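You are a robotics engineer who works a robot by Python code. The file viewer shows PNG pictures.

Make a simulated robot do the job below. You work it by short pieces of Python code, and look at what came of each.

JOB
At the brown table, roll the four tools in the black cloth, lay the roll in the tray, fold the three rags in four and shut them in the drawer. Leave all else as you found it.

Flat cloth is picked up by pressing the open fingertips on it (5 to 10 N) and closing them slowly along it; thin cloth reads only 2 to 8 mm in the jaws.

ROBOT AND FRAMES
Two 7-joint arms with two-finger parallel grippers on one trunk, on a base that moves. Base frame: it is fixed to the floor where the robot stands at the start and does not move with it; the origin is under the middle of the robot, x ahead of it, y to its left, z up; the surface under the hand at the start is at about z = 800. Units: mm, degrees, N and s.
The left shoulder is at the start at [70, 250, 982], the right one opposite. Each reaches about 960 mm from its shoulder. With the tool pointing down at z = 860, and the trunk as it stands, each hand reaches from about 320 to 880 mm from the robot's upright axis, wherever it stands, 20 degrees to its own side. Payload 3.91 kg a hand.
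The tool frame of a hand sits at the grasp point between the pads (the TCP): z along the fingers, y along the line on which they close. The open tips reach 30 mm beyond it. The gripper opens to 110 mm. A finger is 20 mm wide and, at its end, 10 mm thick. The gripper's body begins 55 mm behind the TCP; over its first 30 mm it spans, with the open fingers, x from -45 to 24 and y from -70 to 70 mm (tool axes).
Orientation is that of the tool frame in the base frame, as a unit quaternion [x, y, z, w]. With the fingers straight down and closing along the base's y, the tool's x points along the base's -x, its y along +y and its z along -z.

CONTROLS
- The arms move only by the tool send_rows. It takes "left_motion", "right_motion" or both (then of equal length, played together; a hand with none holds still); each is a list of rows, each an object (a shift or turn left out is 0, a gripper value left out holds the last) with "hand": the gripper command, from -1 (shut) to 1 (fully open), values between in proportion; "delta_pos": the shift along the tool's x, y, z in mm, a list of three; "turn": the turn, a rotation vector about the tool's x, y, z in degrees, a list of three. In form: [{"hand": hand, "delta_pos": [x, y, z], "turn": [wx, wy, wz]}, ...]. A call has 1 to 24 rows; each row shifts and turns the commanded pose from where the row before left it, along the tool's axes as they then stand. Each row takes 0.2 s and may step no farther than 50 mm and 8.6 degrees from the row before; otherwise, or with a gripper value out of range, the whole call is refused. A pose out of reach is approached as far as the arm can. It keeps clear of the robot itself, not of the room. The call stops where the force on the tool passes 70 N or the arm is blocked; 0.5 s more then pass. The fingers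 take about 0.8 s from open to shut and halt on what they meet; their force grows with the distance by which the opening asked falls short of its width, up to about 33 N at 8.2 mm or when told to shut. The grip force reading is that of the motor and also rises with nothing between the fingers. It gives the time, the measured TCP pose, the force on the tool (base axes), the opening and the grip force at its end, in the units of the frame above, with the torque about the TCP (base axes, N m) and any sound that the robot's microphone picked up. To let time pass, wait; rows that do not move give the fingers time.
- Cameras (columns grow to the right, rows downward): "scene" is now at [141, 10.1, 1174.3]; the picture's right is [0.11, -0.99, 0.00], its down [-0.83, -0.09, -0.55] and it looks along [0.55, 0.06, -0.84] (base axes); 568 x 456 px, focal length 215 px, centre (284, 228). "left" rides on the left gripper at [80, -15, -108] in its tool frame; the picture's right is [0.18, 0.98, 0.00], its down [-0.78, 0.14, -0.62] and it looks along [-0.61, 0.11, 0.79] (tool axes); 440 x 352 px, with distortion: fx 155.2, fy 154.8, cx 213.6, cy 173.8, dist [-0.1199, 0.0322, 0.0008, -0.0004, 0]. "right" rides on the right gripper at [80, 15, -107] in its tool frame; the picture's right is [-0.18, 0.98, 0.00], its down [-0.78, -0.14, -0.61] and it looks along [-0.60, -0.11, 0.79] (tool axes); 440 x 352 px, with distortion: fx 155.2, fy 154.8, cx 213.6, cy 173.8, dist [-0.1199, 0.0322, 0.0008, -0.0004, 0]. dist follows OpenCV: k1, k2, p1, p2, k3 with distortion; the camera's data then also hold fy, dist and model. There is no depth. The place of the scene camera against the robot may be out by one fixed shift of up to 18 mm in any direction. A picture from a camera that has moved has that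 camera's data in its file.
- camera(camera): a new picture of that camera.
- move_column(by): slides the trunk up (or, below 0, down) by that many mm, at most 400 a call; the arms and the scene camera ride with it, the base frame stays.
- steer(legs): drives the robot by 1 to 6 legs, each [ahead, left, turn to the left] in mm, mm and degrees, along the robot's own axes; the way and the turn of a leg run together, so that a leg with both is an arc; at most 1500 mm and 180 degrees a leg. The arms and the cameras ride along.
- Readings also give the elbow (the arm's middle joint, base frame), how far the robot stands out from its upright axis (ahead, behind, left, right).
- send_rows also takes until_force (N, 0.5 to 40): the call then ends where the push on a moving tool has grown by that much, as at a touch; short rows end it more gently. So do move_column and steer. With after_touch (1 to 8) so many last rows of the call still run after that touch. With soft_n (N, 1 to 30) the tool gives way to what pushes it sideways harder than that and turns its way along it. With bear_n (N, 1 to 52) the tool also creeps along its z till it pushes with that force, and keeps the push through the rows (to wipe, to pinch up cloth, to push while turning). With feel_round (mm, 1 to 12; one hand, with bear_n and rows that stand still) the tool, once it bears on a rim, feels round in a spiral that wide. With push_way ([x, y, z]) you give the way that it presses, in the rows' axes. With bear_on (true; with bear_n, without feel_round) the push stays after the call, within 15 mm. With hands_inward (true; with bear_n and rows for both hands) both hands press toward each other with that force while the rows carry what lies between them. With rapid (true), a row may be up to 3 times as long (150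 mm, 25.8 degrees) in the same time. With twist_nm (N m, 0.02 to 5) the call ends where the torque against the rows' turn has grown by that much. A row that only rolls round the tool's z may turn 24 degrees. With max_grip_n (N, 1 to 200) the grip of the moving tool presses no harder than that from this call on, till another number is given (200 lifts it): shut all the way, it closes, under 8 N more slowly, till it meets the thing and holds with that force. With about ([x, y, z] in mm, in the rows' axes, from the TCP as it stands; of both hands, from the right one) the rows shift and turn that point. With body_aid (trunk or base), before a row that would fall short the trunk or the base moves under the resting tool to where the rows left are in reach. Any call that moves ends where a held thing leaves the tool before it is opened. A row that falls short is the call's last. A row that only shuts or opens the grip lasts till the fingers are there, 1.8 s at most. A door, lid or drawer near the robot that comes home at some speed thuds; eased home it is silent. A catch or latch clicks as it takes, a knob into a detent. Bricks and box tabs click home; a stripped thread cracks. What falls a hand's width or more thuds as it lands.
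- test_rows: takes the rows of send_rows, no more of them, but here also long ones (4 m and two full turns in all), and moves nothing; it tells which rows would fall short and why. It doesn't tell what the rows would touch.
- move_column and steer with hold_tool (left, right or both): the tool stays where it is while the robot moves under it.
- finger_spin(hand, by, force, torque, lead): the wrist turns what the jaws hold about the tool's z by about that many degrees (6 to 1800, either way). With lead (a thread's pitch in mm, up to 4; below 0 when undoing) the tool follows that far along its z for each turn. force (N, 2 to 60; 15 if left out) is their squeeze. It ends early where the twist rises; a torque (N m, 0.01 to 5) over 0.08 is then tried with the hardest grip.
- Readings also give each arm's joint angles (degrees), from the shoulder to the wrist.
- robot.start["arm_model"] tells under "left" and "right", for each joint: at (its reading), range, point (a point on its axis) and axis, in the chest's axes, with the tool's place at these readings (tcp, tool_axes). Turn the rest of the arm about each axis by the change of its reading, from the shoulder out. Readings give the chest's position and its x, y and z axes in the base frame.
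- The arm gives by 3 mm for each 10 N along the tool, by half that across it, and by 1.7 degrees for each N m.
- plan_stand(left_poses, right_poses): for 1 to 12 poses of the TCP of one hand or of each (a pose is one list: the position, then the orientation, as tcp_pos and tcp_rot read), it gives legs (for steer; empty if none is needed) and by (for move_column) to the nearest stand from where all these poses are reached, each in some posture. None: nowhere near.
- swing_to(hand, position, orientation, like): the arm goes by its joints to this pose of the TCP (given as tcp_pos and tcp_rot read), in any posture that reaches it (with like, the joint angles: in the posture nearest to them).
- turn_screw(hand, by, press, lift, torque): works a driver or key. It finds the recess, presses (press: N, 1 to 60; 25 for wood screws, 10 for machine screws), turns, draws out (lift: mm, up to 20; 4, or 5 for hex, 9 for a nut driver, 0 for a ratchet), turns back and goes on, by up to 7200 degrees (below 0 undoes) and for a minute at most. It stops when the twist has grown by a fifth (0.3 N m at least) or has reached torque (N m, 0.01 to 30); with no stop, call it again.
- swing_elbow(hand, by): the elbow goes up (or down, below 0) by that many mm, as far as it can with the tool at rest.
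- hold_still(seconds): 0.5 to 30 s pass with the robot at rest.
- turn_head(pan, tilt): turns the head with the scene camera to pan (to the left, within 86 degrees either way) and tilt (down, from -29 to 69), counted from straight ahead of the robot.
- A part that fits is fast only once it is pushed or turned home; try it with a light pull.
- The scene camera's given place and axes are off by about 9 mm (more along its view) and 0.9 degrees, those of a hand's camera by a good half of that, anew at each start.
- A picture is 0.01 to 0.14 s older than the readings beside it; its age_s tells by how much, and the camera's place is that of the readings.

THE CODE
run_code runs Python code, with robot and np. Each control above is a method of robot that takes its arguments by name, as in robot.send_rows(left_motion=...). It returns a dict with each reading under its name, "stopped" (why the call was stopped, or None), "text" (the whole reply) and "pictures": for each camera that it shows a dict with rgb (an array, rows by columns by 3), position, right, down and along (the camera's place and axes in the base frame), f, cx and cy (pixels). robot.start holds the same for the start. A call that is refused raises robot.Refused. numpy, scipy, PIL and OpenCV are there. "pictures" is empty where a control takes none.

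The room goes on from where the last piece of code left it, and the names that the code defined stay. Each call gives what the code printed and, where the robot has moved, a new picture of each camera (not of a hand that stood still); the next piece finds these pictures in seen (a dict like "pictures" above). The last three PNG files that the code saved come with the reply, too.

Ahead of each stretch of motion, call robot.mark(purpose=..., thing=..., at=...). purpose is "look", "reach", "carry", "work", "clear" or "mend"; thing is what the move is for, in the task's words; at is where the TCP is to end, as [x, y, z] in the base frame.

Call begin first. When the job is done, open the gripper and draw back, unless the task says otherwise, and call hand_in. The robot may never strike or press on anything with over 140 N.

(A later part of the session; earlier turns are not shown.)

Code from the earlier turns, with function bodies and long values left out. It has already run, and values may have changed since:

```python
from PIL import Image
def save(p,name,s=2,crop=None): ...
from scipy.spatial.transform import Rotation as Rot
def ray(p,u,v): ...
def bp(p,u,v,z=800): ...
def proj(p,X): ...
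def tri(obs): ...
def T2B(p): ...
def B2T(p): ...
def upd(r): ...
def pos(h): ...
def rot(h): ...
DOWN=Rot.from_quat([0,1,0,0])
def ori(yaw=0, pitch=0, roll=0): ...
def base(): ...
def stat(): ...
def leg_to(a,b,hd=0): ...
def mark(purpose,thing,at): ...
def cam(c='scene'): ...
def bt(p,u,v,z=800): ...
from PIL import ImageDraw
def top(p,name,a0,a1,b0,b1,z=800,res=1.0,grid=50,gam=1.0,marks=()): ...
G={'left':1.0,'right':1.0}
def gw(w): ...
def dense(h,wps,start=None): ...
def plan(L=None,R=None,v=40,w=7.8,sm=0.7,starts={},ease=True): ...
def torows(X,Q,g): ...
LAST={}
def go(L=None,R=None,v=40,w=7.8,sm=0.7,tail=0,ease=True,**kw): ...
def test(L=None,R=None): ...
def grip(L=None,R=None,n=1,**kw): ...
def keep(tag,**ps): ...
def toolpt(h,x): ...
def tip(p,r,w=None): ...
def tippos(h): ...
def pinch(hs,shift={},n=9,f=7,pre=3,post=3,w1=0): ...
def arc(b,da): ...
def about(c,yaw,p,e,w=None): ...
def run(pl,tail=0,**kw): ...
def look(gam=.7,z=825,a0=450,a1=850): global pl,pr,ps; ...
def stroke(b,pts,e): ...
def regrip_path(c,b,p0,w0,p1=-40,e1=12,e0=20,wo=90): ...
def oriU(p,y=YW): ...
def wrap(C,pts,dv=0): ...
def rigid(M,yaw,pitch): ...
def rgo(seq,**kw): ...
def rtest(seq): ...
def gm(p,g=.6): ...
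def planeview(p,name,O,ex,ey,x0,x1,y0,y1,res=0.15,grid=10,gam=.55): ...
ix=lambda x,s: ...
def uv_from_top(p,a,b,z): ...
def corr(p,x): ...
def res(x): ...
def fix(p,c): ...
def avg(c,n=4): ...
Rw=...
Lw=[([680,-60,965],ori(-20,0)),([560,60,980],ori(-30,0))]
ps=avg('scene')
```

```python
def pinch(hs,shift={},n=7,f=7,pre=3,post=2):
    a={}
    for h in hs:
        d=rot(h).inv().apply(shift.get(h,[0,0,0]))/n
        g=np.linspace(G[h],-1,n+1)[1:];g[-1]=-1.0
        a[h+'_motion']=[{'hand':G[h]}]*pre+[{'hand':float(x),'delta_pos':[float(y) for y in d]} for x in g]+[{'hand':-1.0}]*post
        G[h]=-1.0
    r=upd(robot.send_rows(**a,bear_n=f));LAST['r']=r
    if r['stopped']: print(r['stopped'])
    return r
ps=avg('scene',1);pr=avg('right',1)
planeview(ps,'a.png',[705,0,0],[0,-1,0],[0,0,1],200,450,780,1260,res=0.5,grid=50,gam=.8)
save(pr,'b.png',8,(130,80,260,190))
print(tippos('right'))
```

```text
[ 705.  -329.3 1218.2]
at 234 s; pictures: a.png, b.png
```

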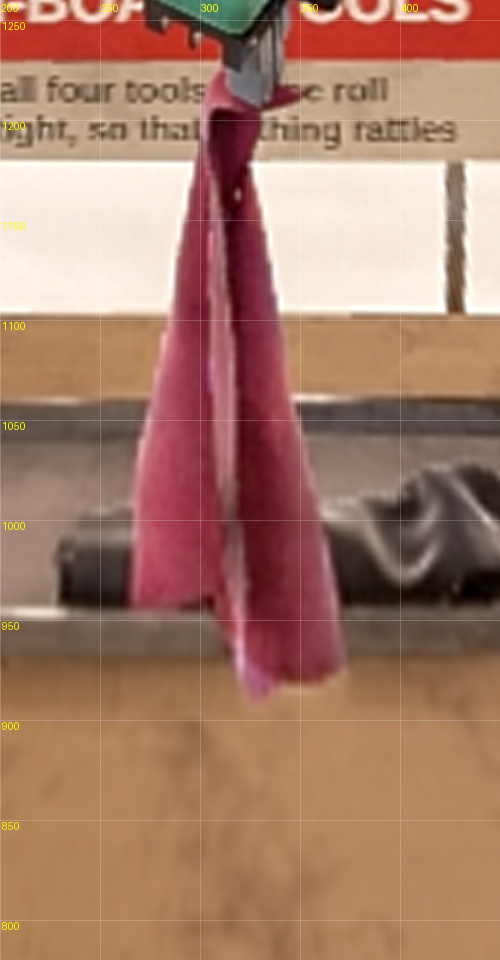

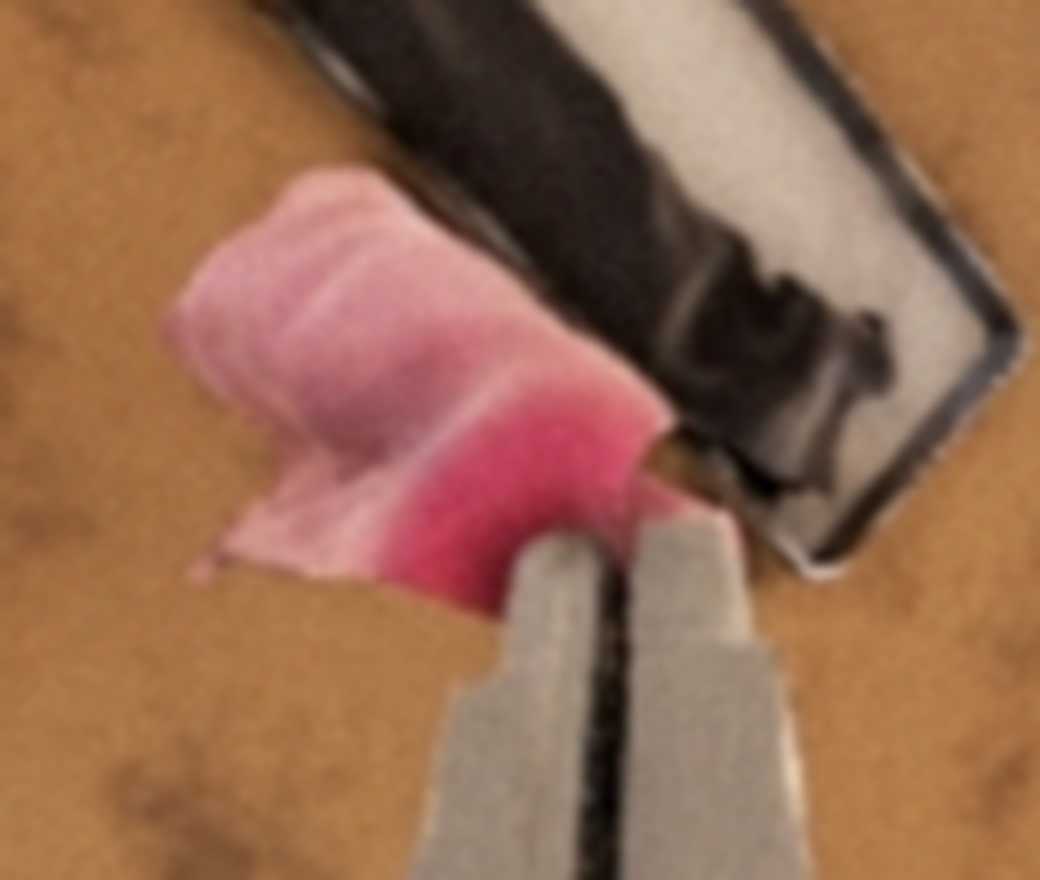

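```python
Rw=[tip([725,-200,1190],ori(-125,-27)),tip([715,-185,1130],ori(-128,-22)),tip([600,-330,960],ori(-130,-8)),tip([500,-450,835],ori(-130,0)),tip([480,-475,818],ori(-130,0))]
test(R=Rw)
mark('work','the pink rag (spread it)',[480,-475,848])
go(R=Rw,v=[26,20,28,28,16])
stat()
ps=avg('scene');top(ps,'a.png',380,850,-600,0,res=0.55,z=805,grid=20,gam=.9)
```

```text
every row is in reach
left p [561.   59.5 978.7] ypr [-30.1   0.   -0.3] w 31.8 gf 0.1 F [-0.2 -0.2 -0.1] q [  92.   77. -103.  123.   84.  -80.   17.] elb [ 293.  311. 1235.]
right p [ 481.3 -474.   847.5] ypr [-130.    -0.1   -0.2] w 2.6 gf 10.2 F [-0.4  0.2 -0.4] q [  69.   44. -104.  129. -121.   79.   40.] elb [ 463. -835. 1121.]
t 240.9 stopped None base [ 116.  -321.6   -0.2] chest z 1235.4 out [500.0, 290.0, 710.0, 590.0]
at 241 s; pictures: scene, right, a.png
```

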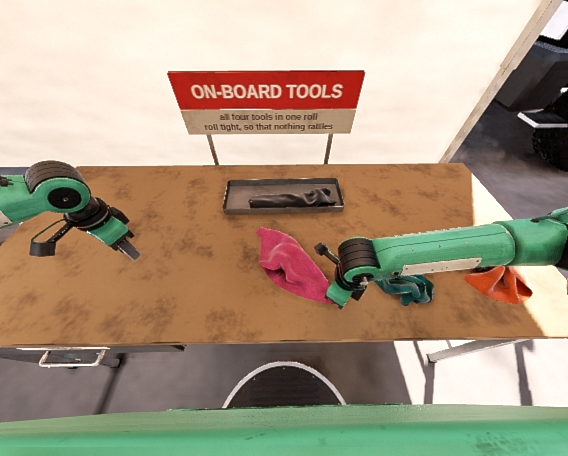

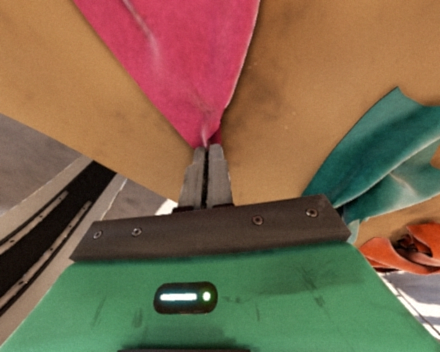

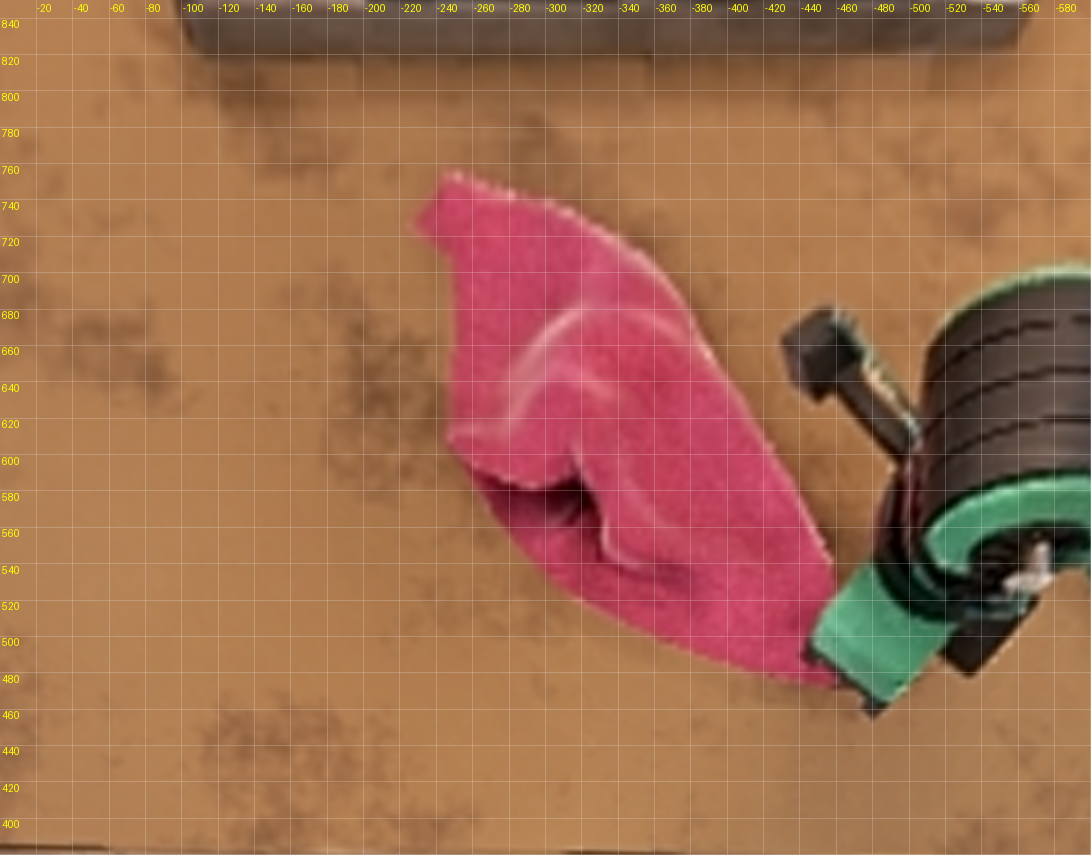

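```python
mark('reach','the pink rag (second corner)',[660,-215,930])
go(L=[([640,-120,960],ori(-35)),([665,-215,935],ori(-40),30)],v=34)
stat()
pl=avg('left');top(pl,'a.png',480,800,-460,-160,res=0.3,z=803,grid=20,gam=1.0);save(pl,'b.png',4,(0,0,300,230))
```

```text
left p [ 666.  -215.3  933.9] ypr [-39.6   0.2   0.3] w 31.8 gf 0.1 F [-0.3 -0.2  0.1] q [  88.   32. -103.  103.   85.  -77.   33.] elb [ 534.  120. 1216.]
right p [ 481.4 -474.9  847. ] ypr [-130.    -0.2   -0. ] w 2.6 gf 10.3 F [-0.4  0.2 -0.3] q [  69.   44. -104.  129. -121.   78.   41.] elb [ 465. -835. 1123.]
t 243.9 stopped None base [ 116.  -321.6   -0.2] chest z 1234.4 out [610.0, 290.0, 520.0, 590.0]
at 244 s; pictures: scene, left, a.png, b.png
```

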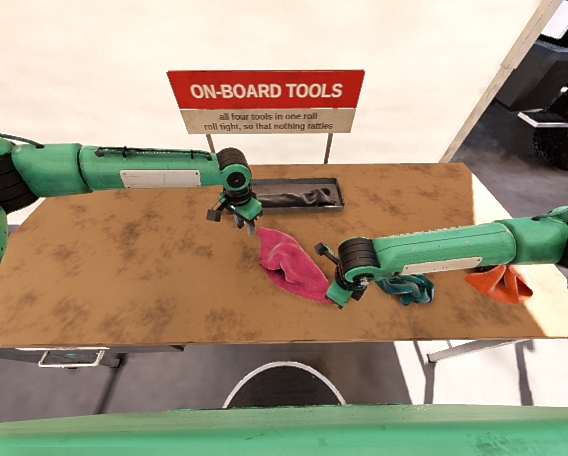

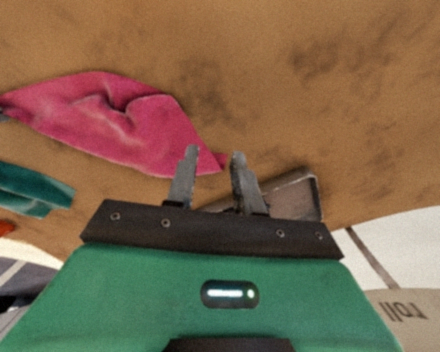

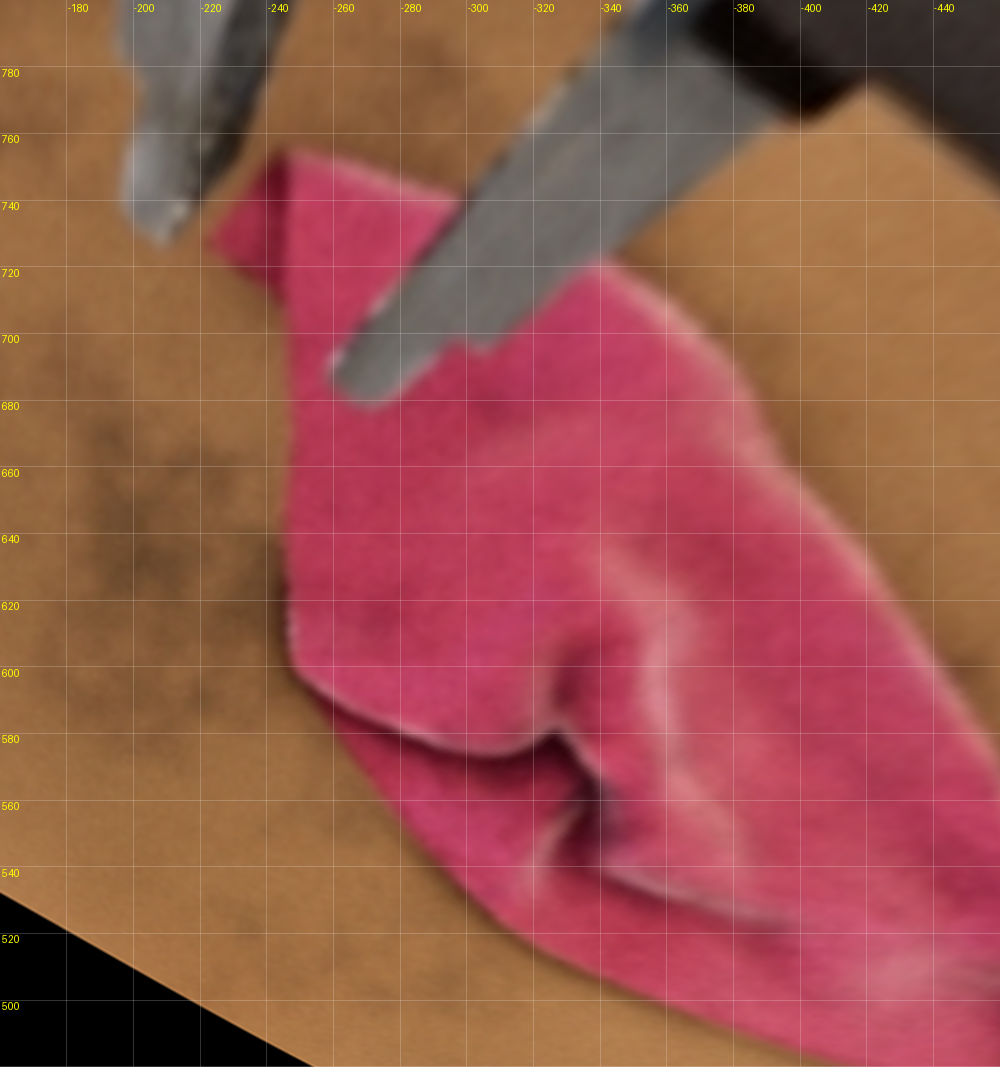

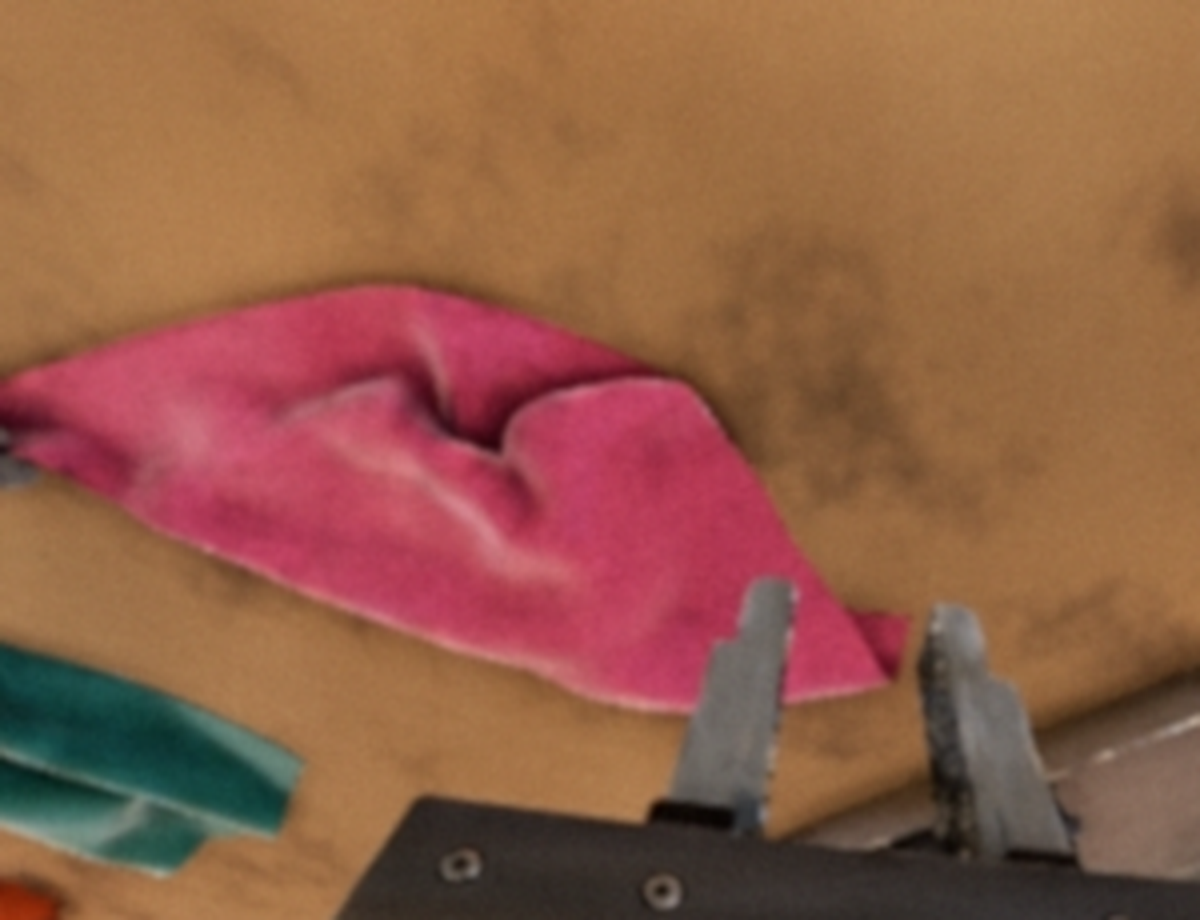

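```python
def oriA(az,tilt,spin=0): return Rot.from_euler('z',az,degrees=True)*Rot.from_euler('y',-tilt,degrees=True)*DOWN*Rot.from_euler('z',spin,degrees=True)
Rw=[tip([540,-440,930],ori(-140,-3)),tip([630,-385,1100],ori(-160,-14)),tip([655,-370,1165],ori(-168,-18)),tip([655,-370,1140],ori(-168,-18))]
Lw=[([620,-160,950],oriA(-45,12),40),tip([555,-190,915],oriA(-50,35),44),tip([545,-205,905],oriA(-50,45),44),tip([545,-210,900],oriA(-50,45),44)]
test(L=Lw,R=Rw)
mark('work','the pink rag (hang it to take a second corner)',[646,-370,1168])
go(L=Lw,R=Rw,v=[30,30,18,10],tail=3)
stat()
ps=avg('scene',1);pl=avg('left',1);pr=avg('right',1)
save(ps,'a.png',6,(220,120,360,280));save(pl,'b.png',4,(90,40,350,240));save(pr,'c.png',5,(110,40,310,200))
```

```text
every row is in reach
left p [ 531.  -192.7  921.1] ypr [-59.5 -26.9 -37.5] w 42.8 gf 0.0 F [-0.3  0.2  0.3] q [  65.   60. -100.  138.   24.  -43.   49.] elb [ 376.  264. 1141.]
right p [ 645.4 -370.  1168.8] ypr [-168.   -18.1    0.1] w 2.4 gf 10.0 F [-0.6  0.1 -0.5] q [ 98.  26. -80. 112. -97.  98.  73.] elb [ 545. -734. 1286.]
t 249.0 stopped None base [ 116.  -321.6   -0.2] chest z 1235.0 out [600.0, 290.0, 660.0, 480.0]
at 250 s; pictures: scene, right, left, a.png, b.png, c.png
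```

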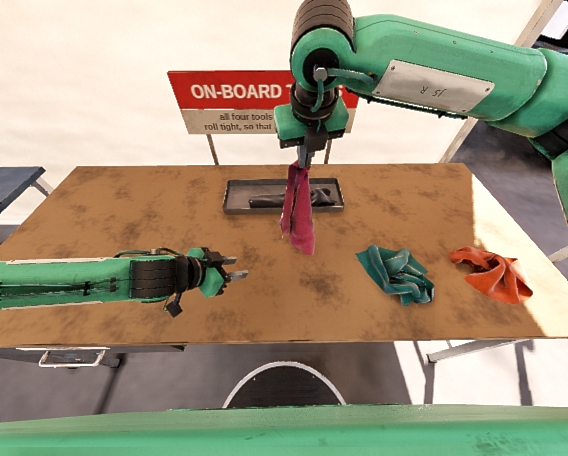

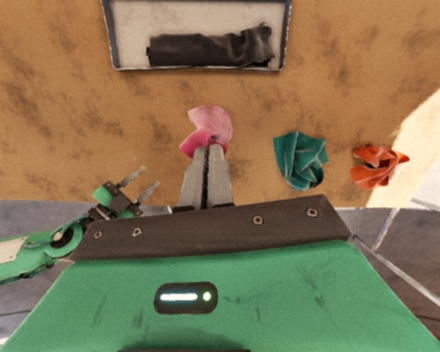

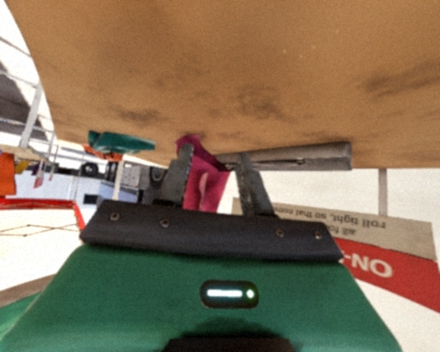

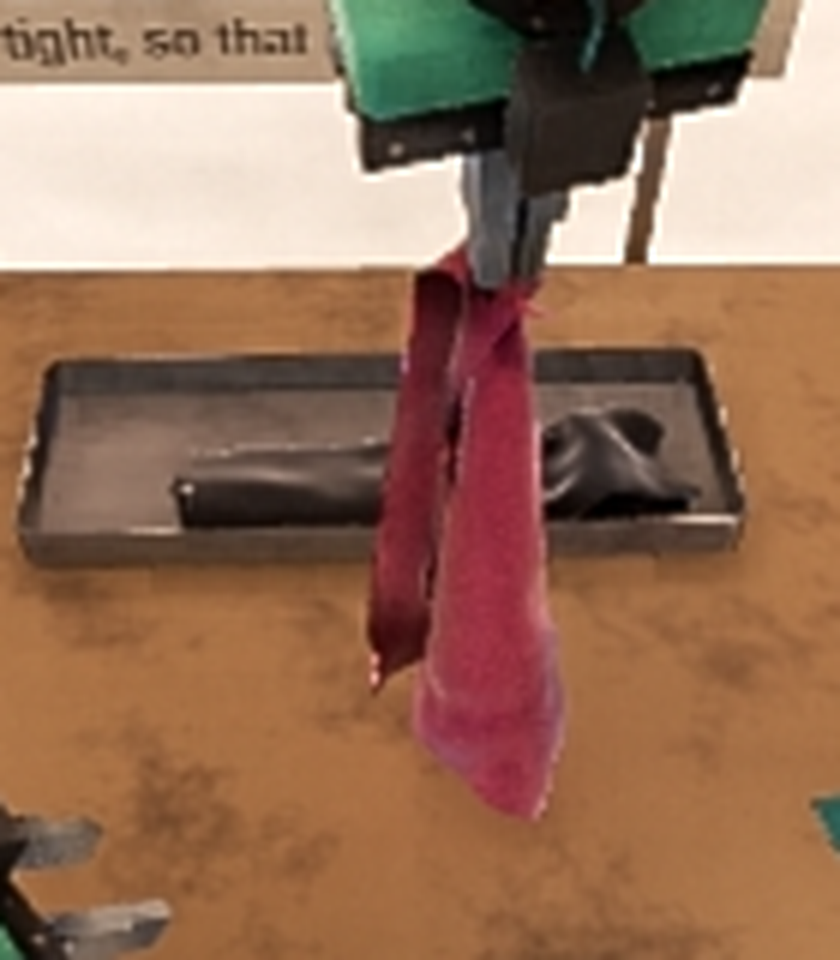

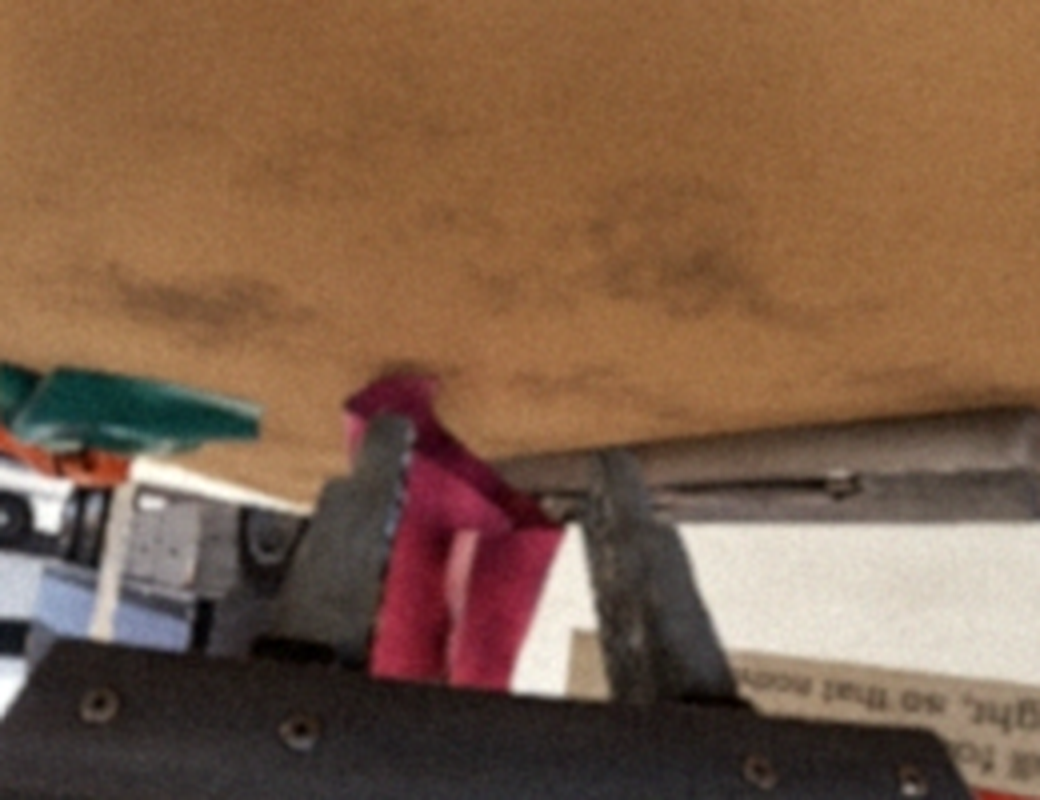

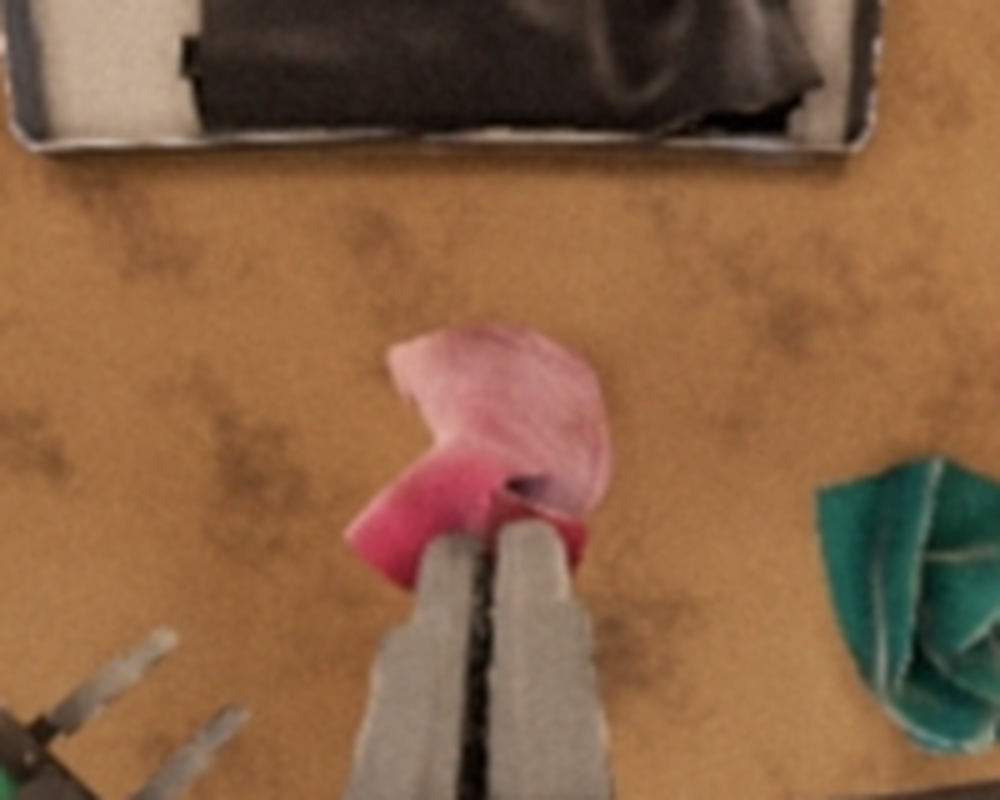

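```python
ps=avg('scene',4);pl=avg('left',4);pr=avg('right',4)
def zoom(p,name,c,r=30,s=14,gam=.8,pts=()):
    x0,y0=int(c[0]-r),int(c[1]-r)
    I=Image.fromarray(gm(p,gam)).crop((x0,y0,x0+2*r,y0+2*r)).resize((2*r*s,2*r*s),Image.BICUBIC);d=ImageDraw.Draw(I,'RGBA')
    for x in range((x0//10+1)*10,x0+2*r,10): d.line([((x-x0+.5)*s,0),((x-x0+.5)*s,8)],fill=(255,255,0));d.text(((x-x0+.5)*s+2,8),str(x),fill=(255,255,0))
    for y in range((y0//10+1)*10,y0+2*r,10): d.line([(0,(y-y0+.5)*s),(8,(y-y0+.5)*s)],fill=(255,255,0));d.text((10,(y-y0+.5)*s),str(y),fill=(255,255,0))
    for X in pts:
        u,v=proj(p,T2B(X));x=(u-x0+.5)*s;y=(v-y0+.5)*s;d.ellipse([x-4,y-4,x+4,y+4],outline=(0,255,0))
    if name: I.save(name)
    return I,(x0,y0,s)
def unz(z,x,y): return (z[0]+x/z[2]-.5,z[1]+y/z[2]-.5)
o=[(ps,220+ix(375,6),120+ix(693,6)),(pl,90+ix(565,4),40+ix(525,4)),(pr,110+ix(390,5),40+ix(352,5))]
for idx in((0,1),(0,2),(1,2)):
    X=tri([o[i] for i in idx]);print(idx,B2T(X),[np.round(proj(o[i][0],X)-o[i][1:],1) for i in range(3)])
_,z1=zoom(ps,'a.png',(292,228),35,12);_,z2=zoom(pl,'b.png',(215,172),45,10,gam=.6)
print(z1,z2)
```

```text
(0, 1) [ 678.7 -310.2  877.6] [array([-4.2, -4.5]), array([-7.7, -5. ]), array([ 0. , 12.4])]
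(0, 2) [ 709.7 -312.8  817.1] [array([-3.2, -0.9]), array([  2.9, -27.2]), array([3.9, 1. ])]
(1, 2) [ 709.1 -311.5  882.3] [array([ -3.9, -12.9]), array([0.1, 0. ]), array([0.1, 0.1])]
(257, 193, 12) (170, 127, 10)
at 250 s; pictures: a.png, b.png
```

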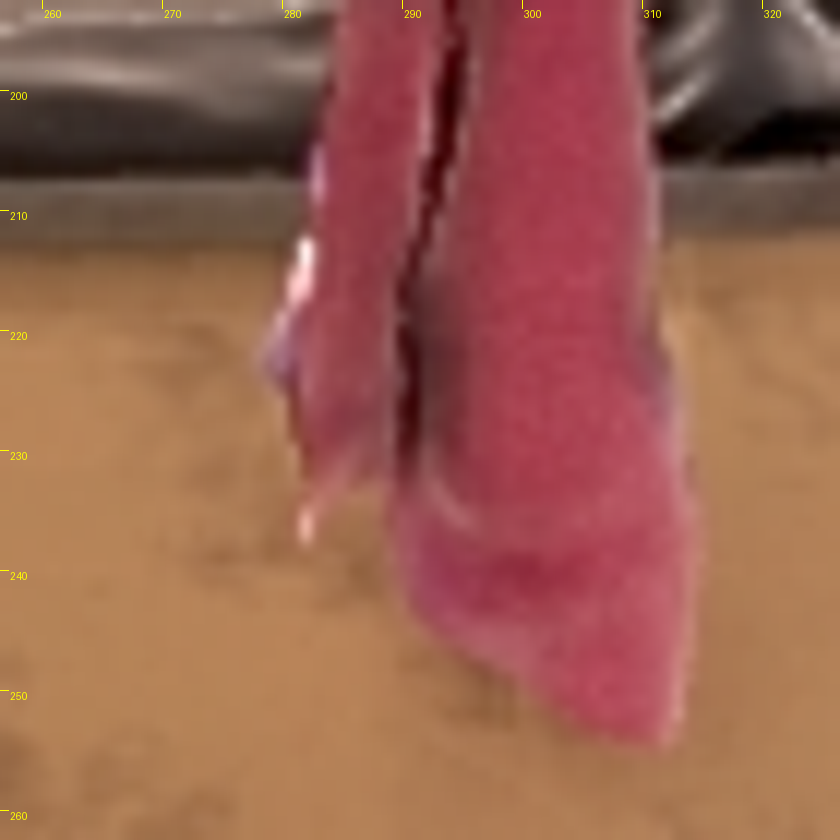

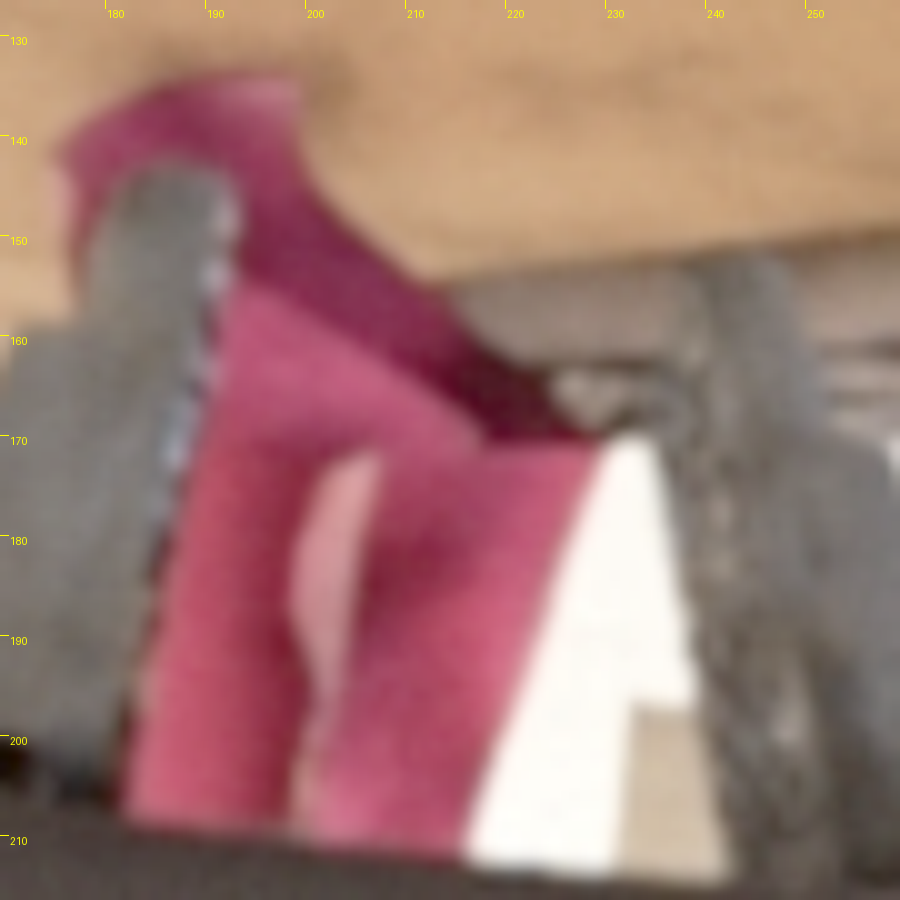

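```python
for s_,l_ in (((282,238),(191,153.5)),((282,238),(207,171)),((296,237),(207,171)),((279,223),(229,171)),((312,254),(199,134)),((290,243),(199,134)),((312,254),(175,141))):
    X=tri([(ps,*s_),(pl,*l_)]);print(s_,l_,B2T(X),proj(ps,X)-s_,proj(pl,X)-l_,'dist to grip',np.linalg.norm(B2T(X)-tippos('right')).round(),'in right cam',proj(pr,X))
# epipolar line of the scene corner in the left picture
d=ray(ps,282,238);o_=ps['position']
pts=[B2T(o_+d*(z-o_[2])/d[2]) for z in range(820,960,20)]
for X in pts: print(X,proj(pl,T2B(X)),proj(pr,T2B(X)),np.linalg.norm(X-tippos('right')).round())
```

```text
(282, 238) (191, 153.5) [ 626.7 -330.2  877.5] [2.8 6.1] [7.6 7. ] dist to grip 267.0 in right cam [195.4 142.4]
(282, 238) (207, 171) [ 640.4 -320.6  894.3] [-0.6 -0.8] [-1.2 -0.9] dist to grip 251.0 in right cam [191. 138.]
(296, 237) (207, 171) [ 662.2 -357.8  883.3] [-2.6 -3.6] [-5.  -3.5] dist to grip 257.0 in right cam [205.8 129.3]
(279, 223) (229, 171) [ 704.9 -313.9  883.2] [-0. -0.] [-0. -0.] dist to grip 268.0 in right cam [188.6 111.8]
(312, 254) (199, 134) [ 669.2 -419.4  778. ] [-2.3 -4.3] [-5.2 -3.8] dist to grip 366.0 in right cam [226.2 125.5]
(290, 243) (199, 134) [ 653.6 -354.7  818.5] [1.8 4.4] [5.1 4.7] dist to grip 322.0 in right cam [205.6 130.8]
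(312, 254) (175, 141) [ 619.7 -417.4  826.9] [0.2 0.5] [0.5 0.4] dist to grip 319.0 in right cam [226.1 143. ]
[ 691.2 -323.2  820. ] [225.2 142.8] [195.  117.6] 326.0
[ 676.7 -322.9  840. ] [220.2 149.3] [194.2 122.8] 305.0
[ 662.2 -322.7  860. ] [214.7 156.3] [193.3 128.5] 284.0
[ 647.8 -322.4  880. ] [208.8 164. ] [192.3 134.5] 265.0
[ 633.3 -322.1  900. ] [202.3 172.3] [191.3 141.1] 246.0
[ 618.8 -321.8  920. ] [195.3 181.4] [190.2 148.1] 228.0
[ 604.4 -321.6  940. ] [187.6 191.3] [189.1 155.8] 212.0
at 250 s; pictures: none, as the robot has not moved
```

```python
rl=oriA(-45,48);dz=rl.apply([0,0,1])
TG=np.array([649,-331,897.])
mark('reach','the pink rag (second corner)',TG-dz*30)
go(L=[tip(TG-dz*70+[0,0,-8],rl,36),tip(TG-dz*34,rl,36)],v=[24,12])
stat()
ps=avg('scene',2);pl=avg('left',2)
_,z1=zoom(ps,'a.png',(285,232),35,12,pts=[tippos('left')]);_,z2=zoom(pl,'b.png',(215,160),55,8,gam=.6,pts=[tippos('left'),TG,[640,-321,893]])
```

```text
left p [ 615.4 -297.9  939.9] ypr [-56.4 -31.9 -38.4] w 36.7 gf 0.1 F [-0.5 -0.2  0.1] q [ 68.  40. -95. 126.  25. -52.  58.] elb [ 478.  168. 1112.]
right p [ 645.7 -370.2 1168.9] ypr [-168.   -18.1    0.1] w 2.4 gf 9.4 F [-0.6  0.3 -0.3] q [ 98.  26. -80. 112. -97.  98.  73.] elb [ 546. -734. 1286.]
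t 252.2 stopped None base [ 116.  -321.6   -0.2] chest z 1234.0 out [600.0, 290.0, 560.0, 480.0]
at 252 s; pictures: scene, left, a.png, b.png
```

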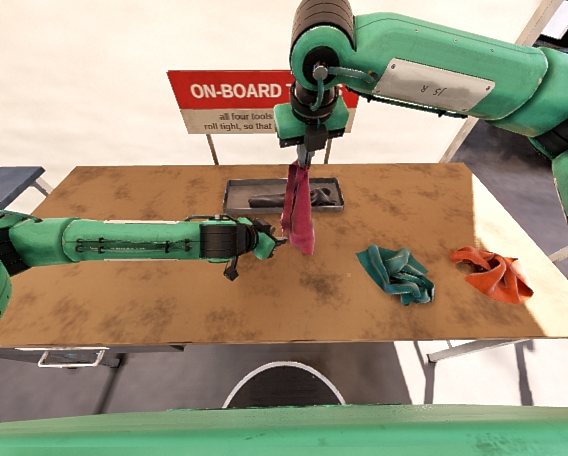

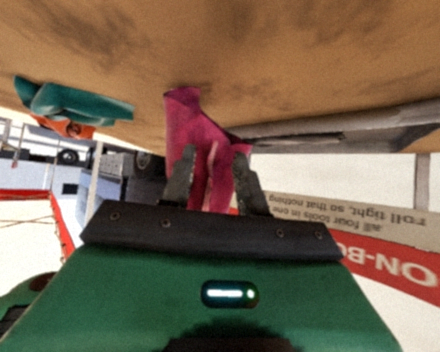

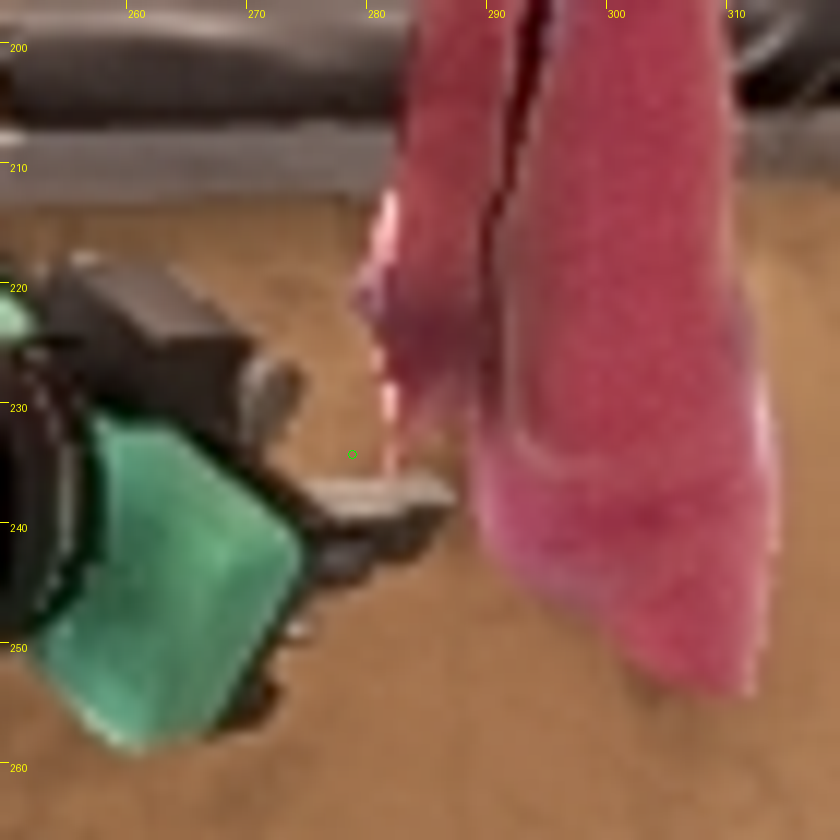

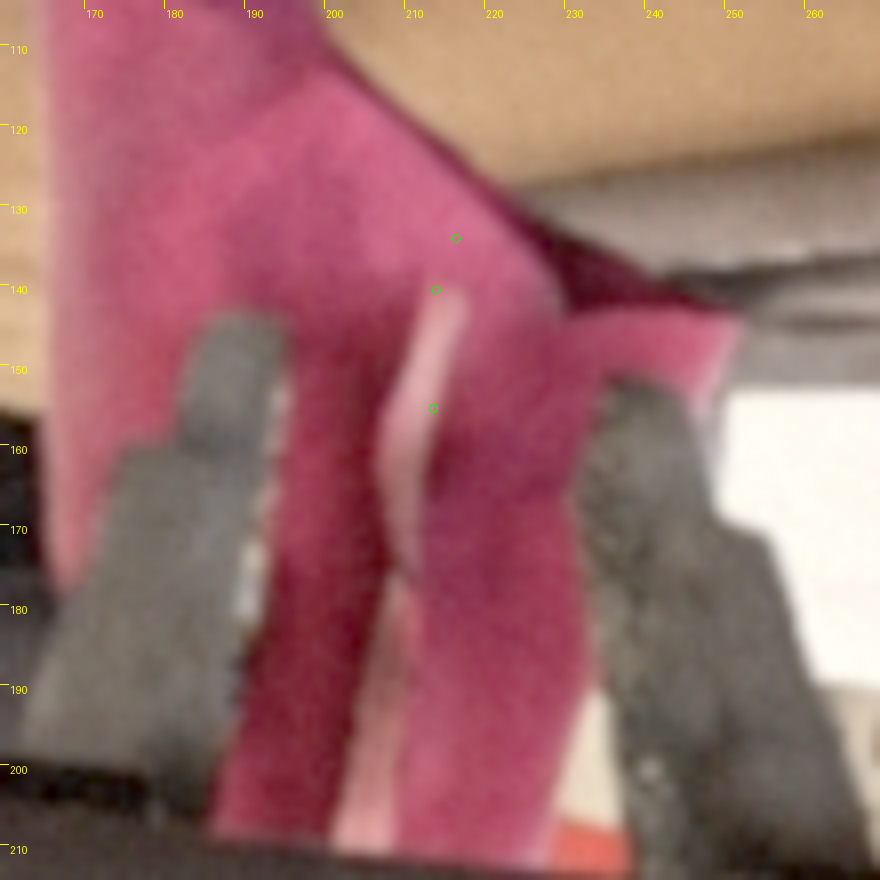

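```python
go(L=[tip(TG+[1,-1,3],rl,34)],v=9)
pl=avg('left',1);_,z2=zoom(pl,'b.png',(215,160),55,8,gam=.6)
grip(L=0,n=1)
stat()
ps=avg('scene',2);pl=avg('left',2)
_,z1=zoom(ps,'a.png',(285,232),35,12,pts=[tippos('left')]);_,z2=zoom(pl,'c.png',(215,160),55,8,gam=.6)
```

```text
left p [ 633.4 -315.9  920.8] ypr [-56.3 -31.7 -38.3] w 1.9 gf 32.7 F [-0.2 -0.3  0.2] q [ 66.  37. -95. 120.  24. -51.  58.] elb [ 488.  149. 1100.]
right p [ 645.6 -370.3 1168.8] ypr [-168.   -18.1    0.1] w 2.4 gf 9.6 F [-0.4  0.3 -0.4] q [ 98.  26. -80. 112. -97.  98.  73.] elb [ 546. -734. 1286.]
t 254.1 stopped None base [ 116.  -321.6   -0.2] chest z 1234.0 out [600.0, 290.0, 540.0, 480.0]
at 254 s; pictures: scene, left, b.png, a.png, c.png
```

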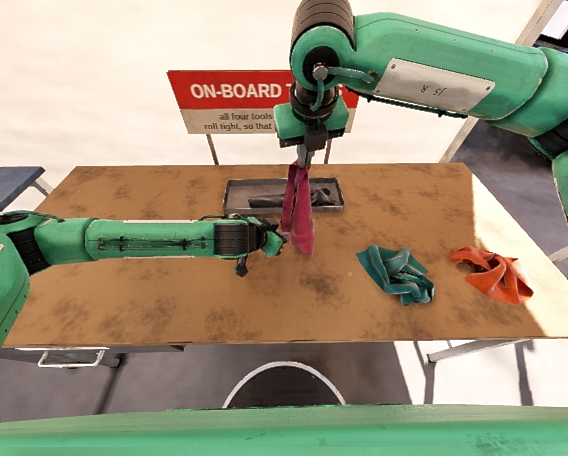

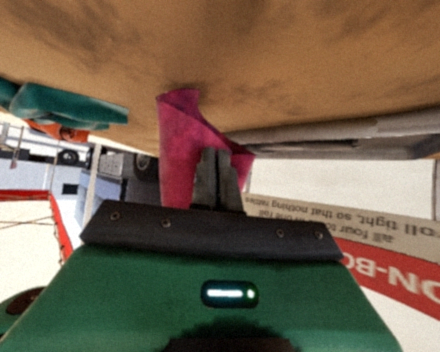

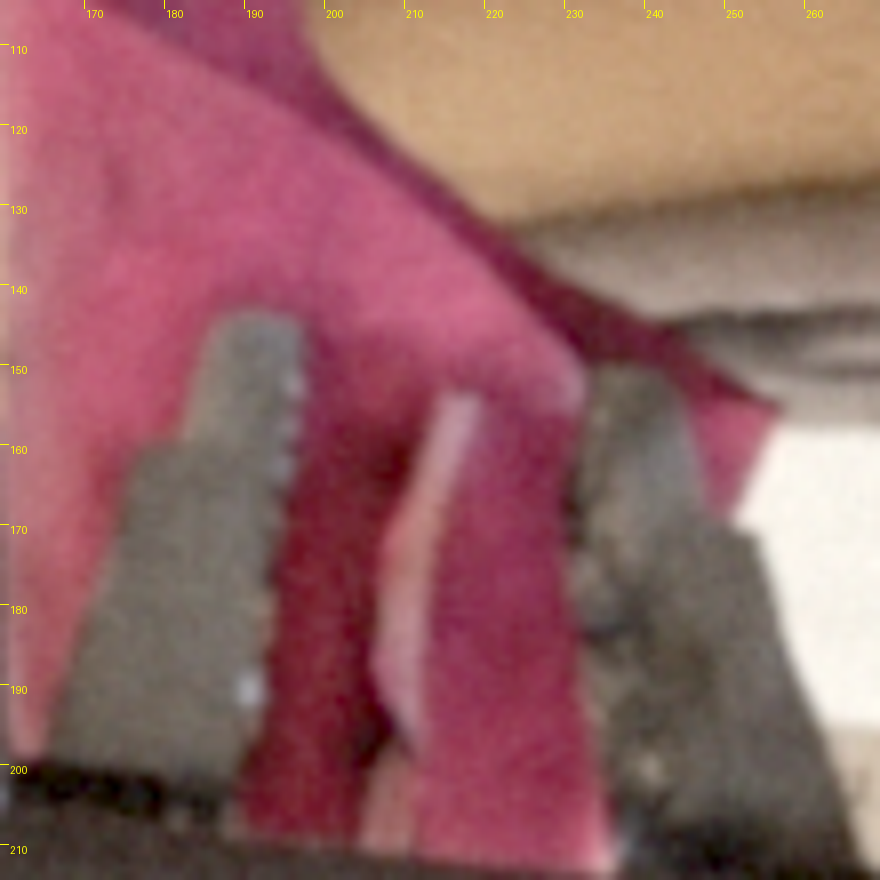

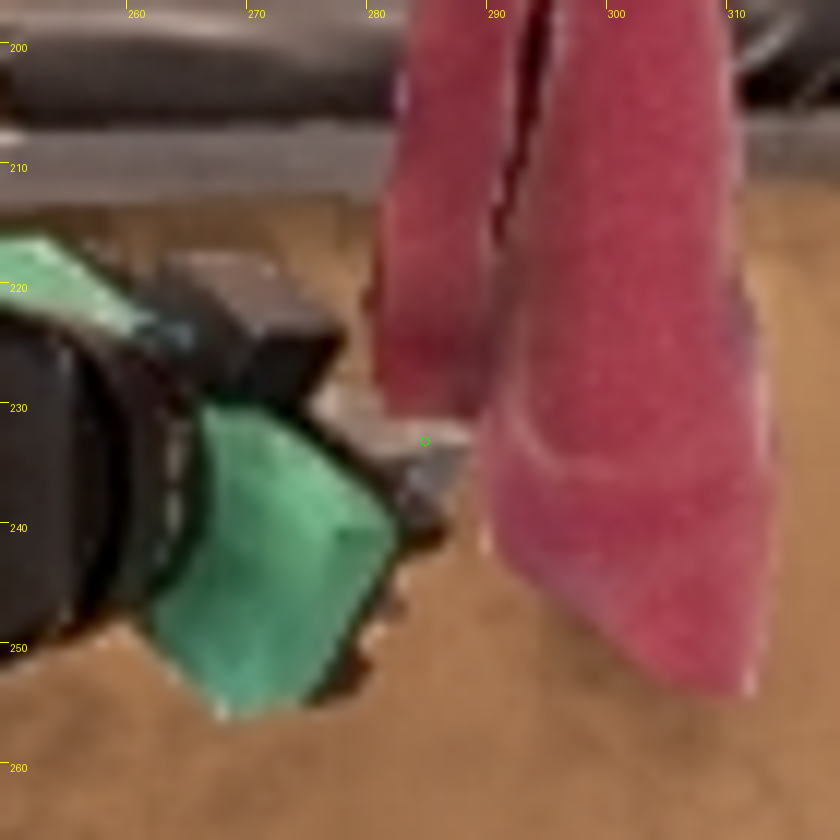

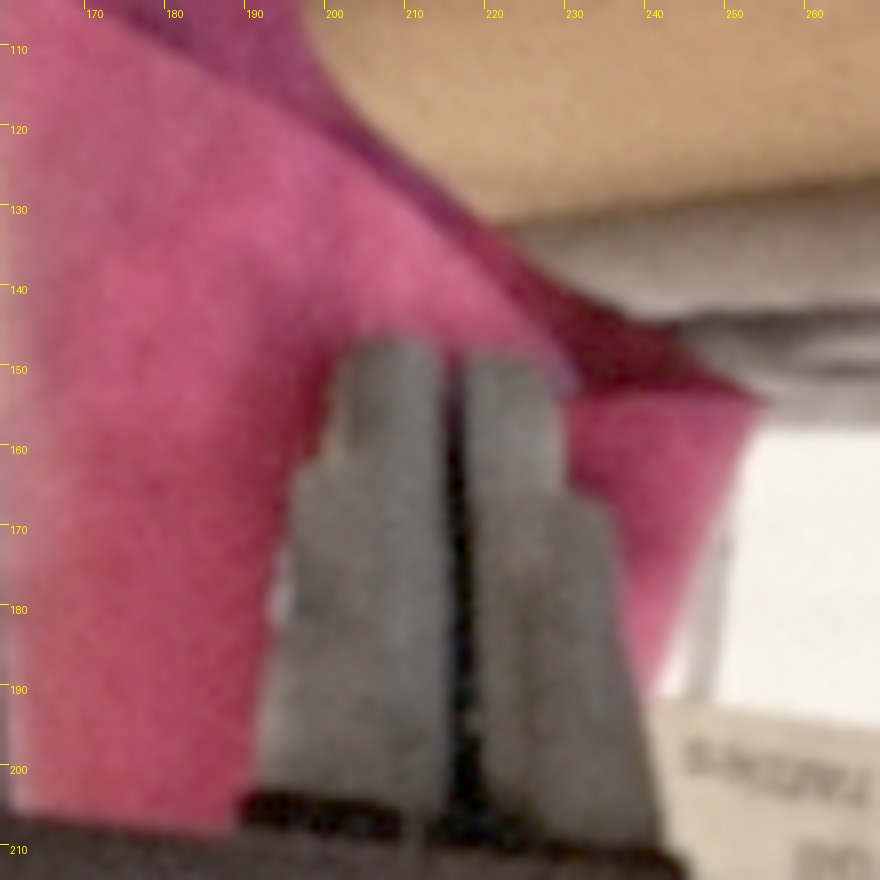

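```python
Lw=[tip([645,-255,945],oriA(-45,36)),tip([640,-205,1030],oriA(-48,20)),tip([635,-195,1095],oriA(-50,10))]
Rw=[tip([650,-385,1135],ori(-160,-16)),tip([642,-415,1120],ori(-145,-12)),tip([635,-432,1095],ori(-132,-10))]
test(L=Lw,R=Rw)
mark('work','the pink rag (open it out)',[632,-190,1125])
go(L=Lw,R=Rw,v=22,tail=3)
stat()
ps=avg('scene',1);planeview(ps,'a.png',[640,0,0],[0,-1,0],[0,0,1],120,520,760,1150,res=0.45,grid=50,gam=.9)
```

```text
every row is in reach
left p [ 632.2 -191.8 1124.2] ypr [-50.4  -6.4  -7.3] w 1.9 gf 32.6 F [-0.2 -0.2 -0.3] q [102.  42. -92. 116.  96. -83.  24.] elb [ 485.  182. 1299.]
right p [ 629.1 -432.1 1124.8] ypr [-132.2   -9.8   -0. ] w 2.4 gf 9.6 F [-0.5  0.4 -0.5] q [ 94.  36. -82. 116. -92.  96.  32.] elb [ 517. -791. 1260.]
t 258.4 stopped None base [ 116.  -321.6   -0.2] chest z 1234.1 out [590.0, 290.0, 570.0, 540.0]
at 259 s; pictures: scene, right, left, a.png
```

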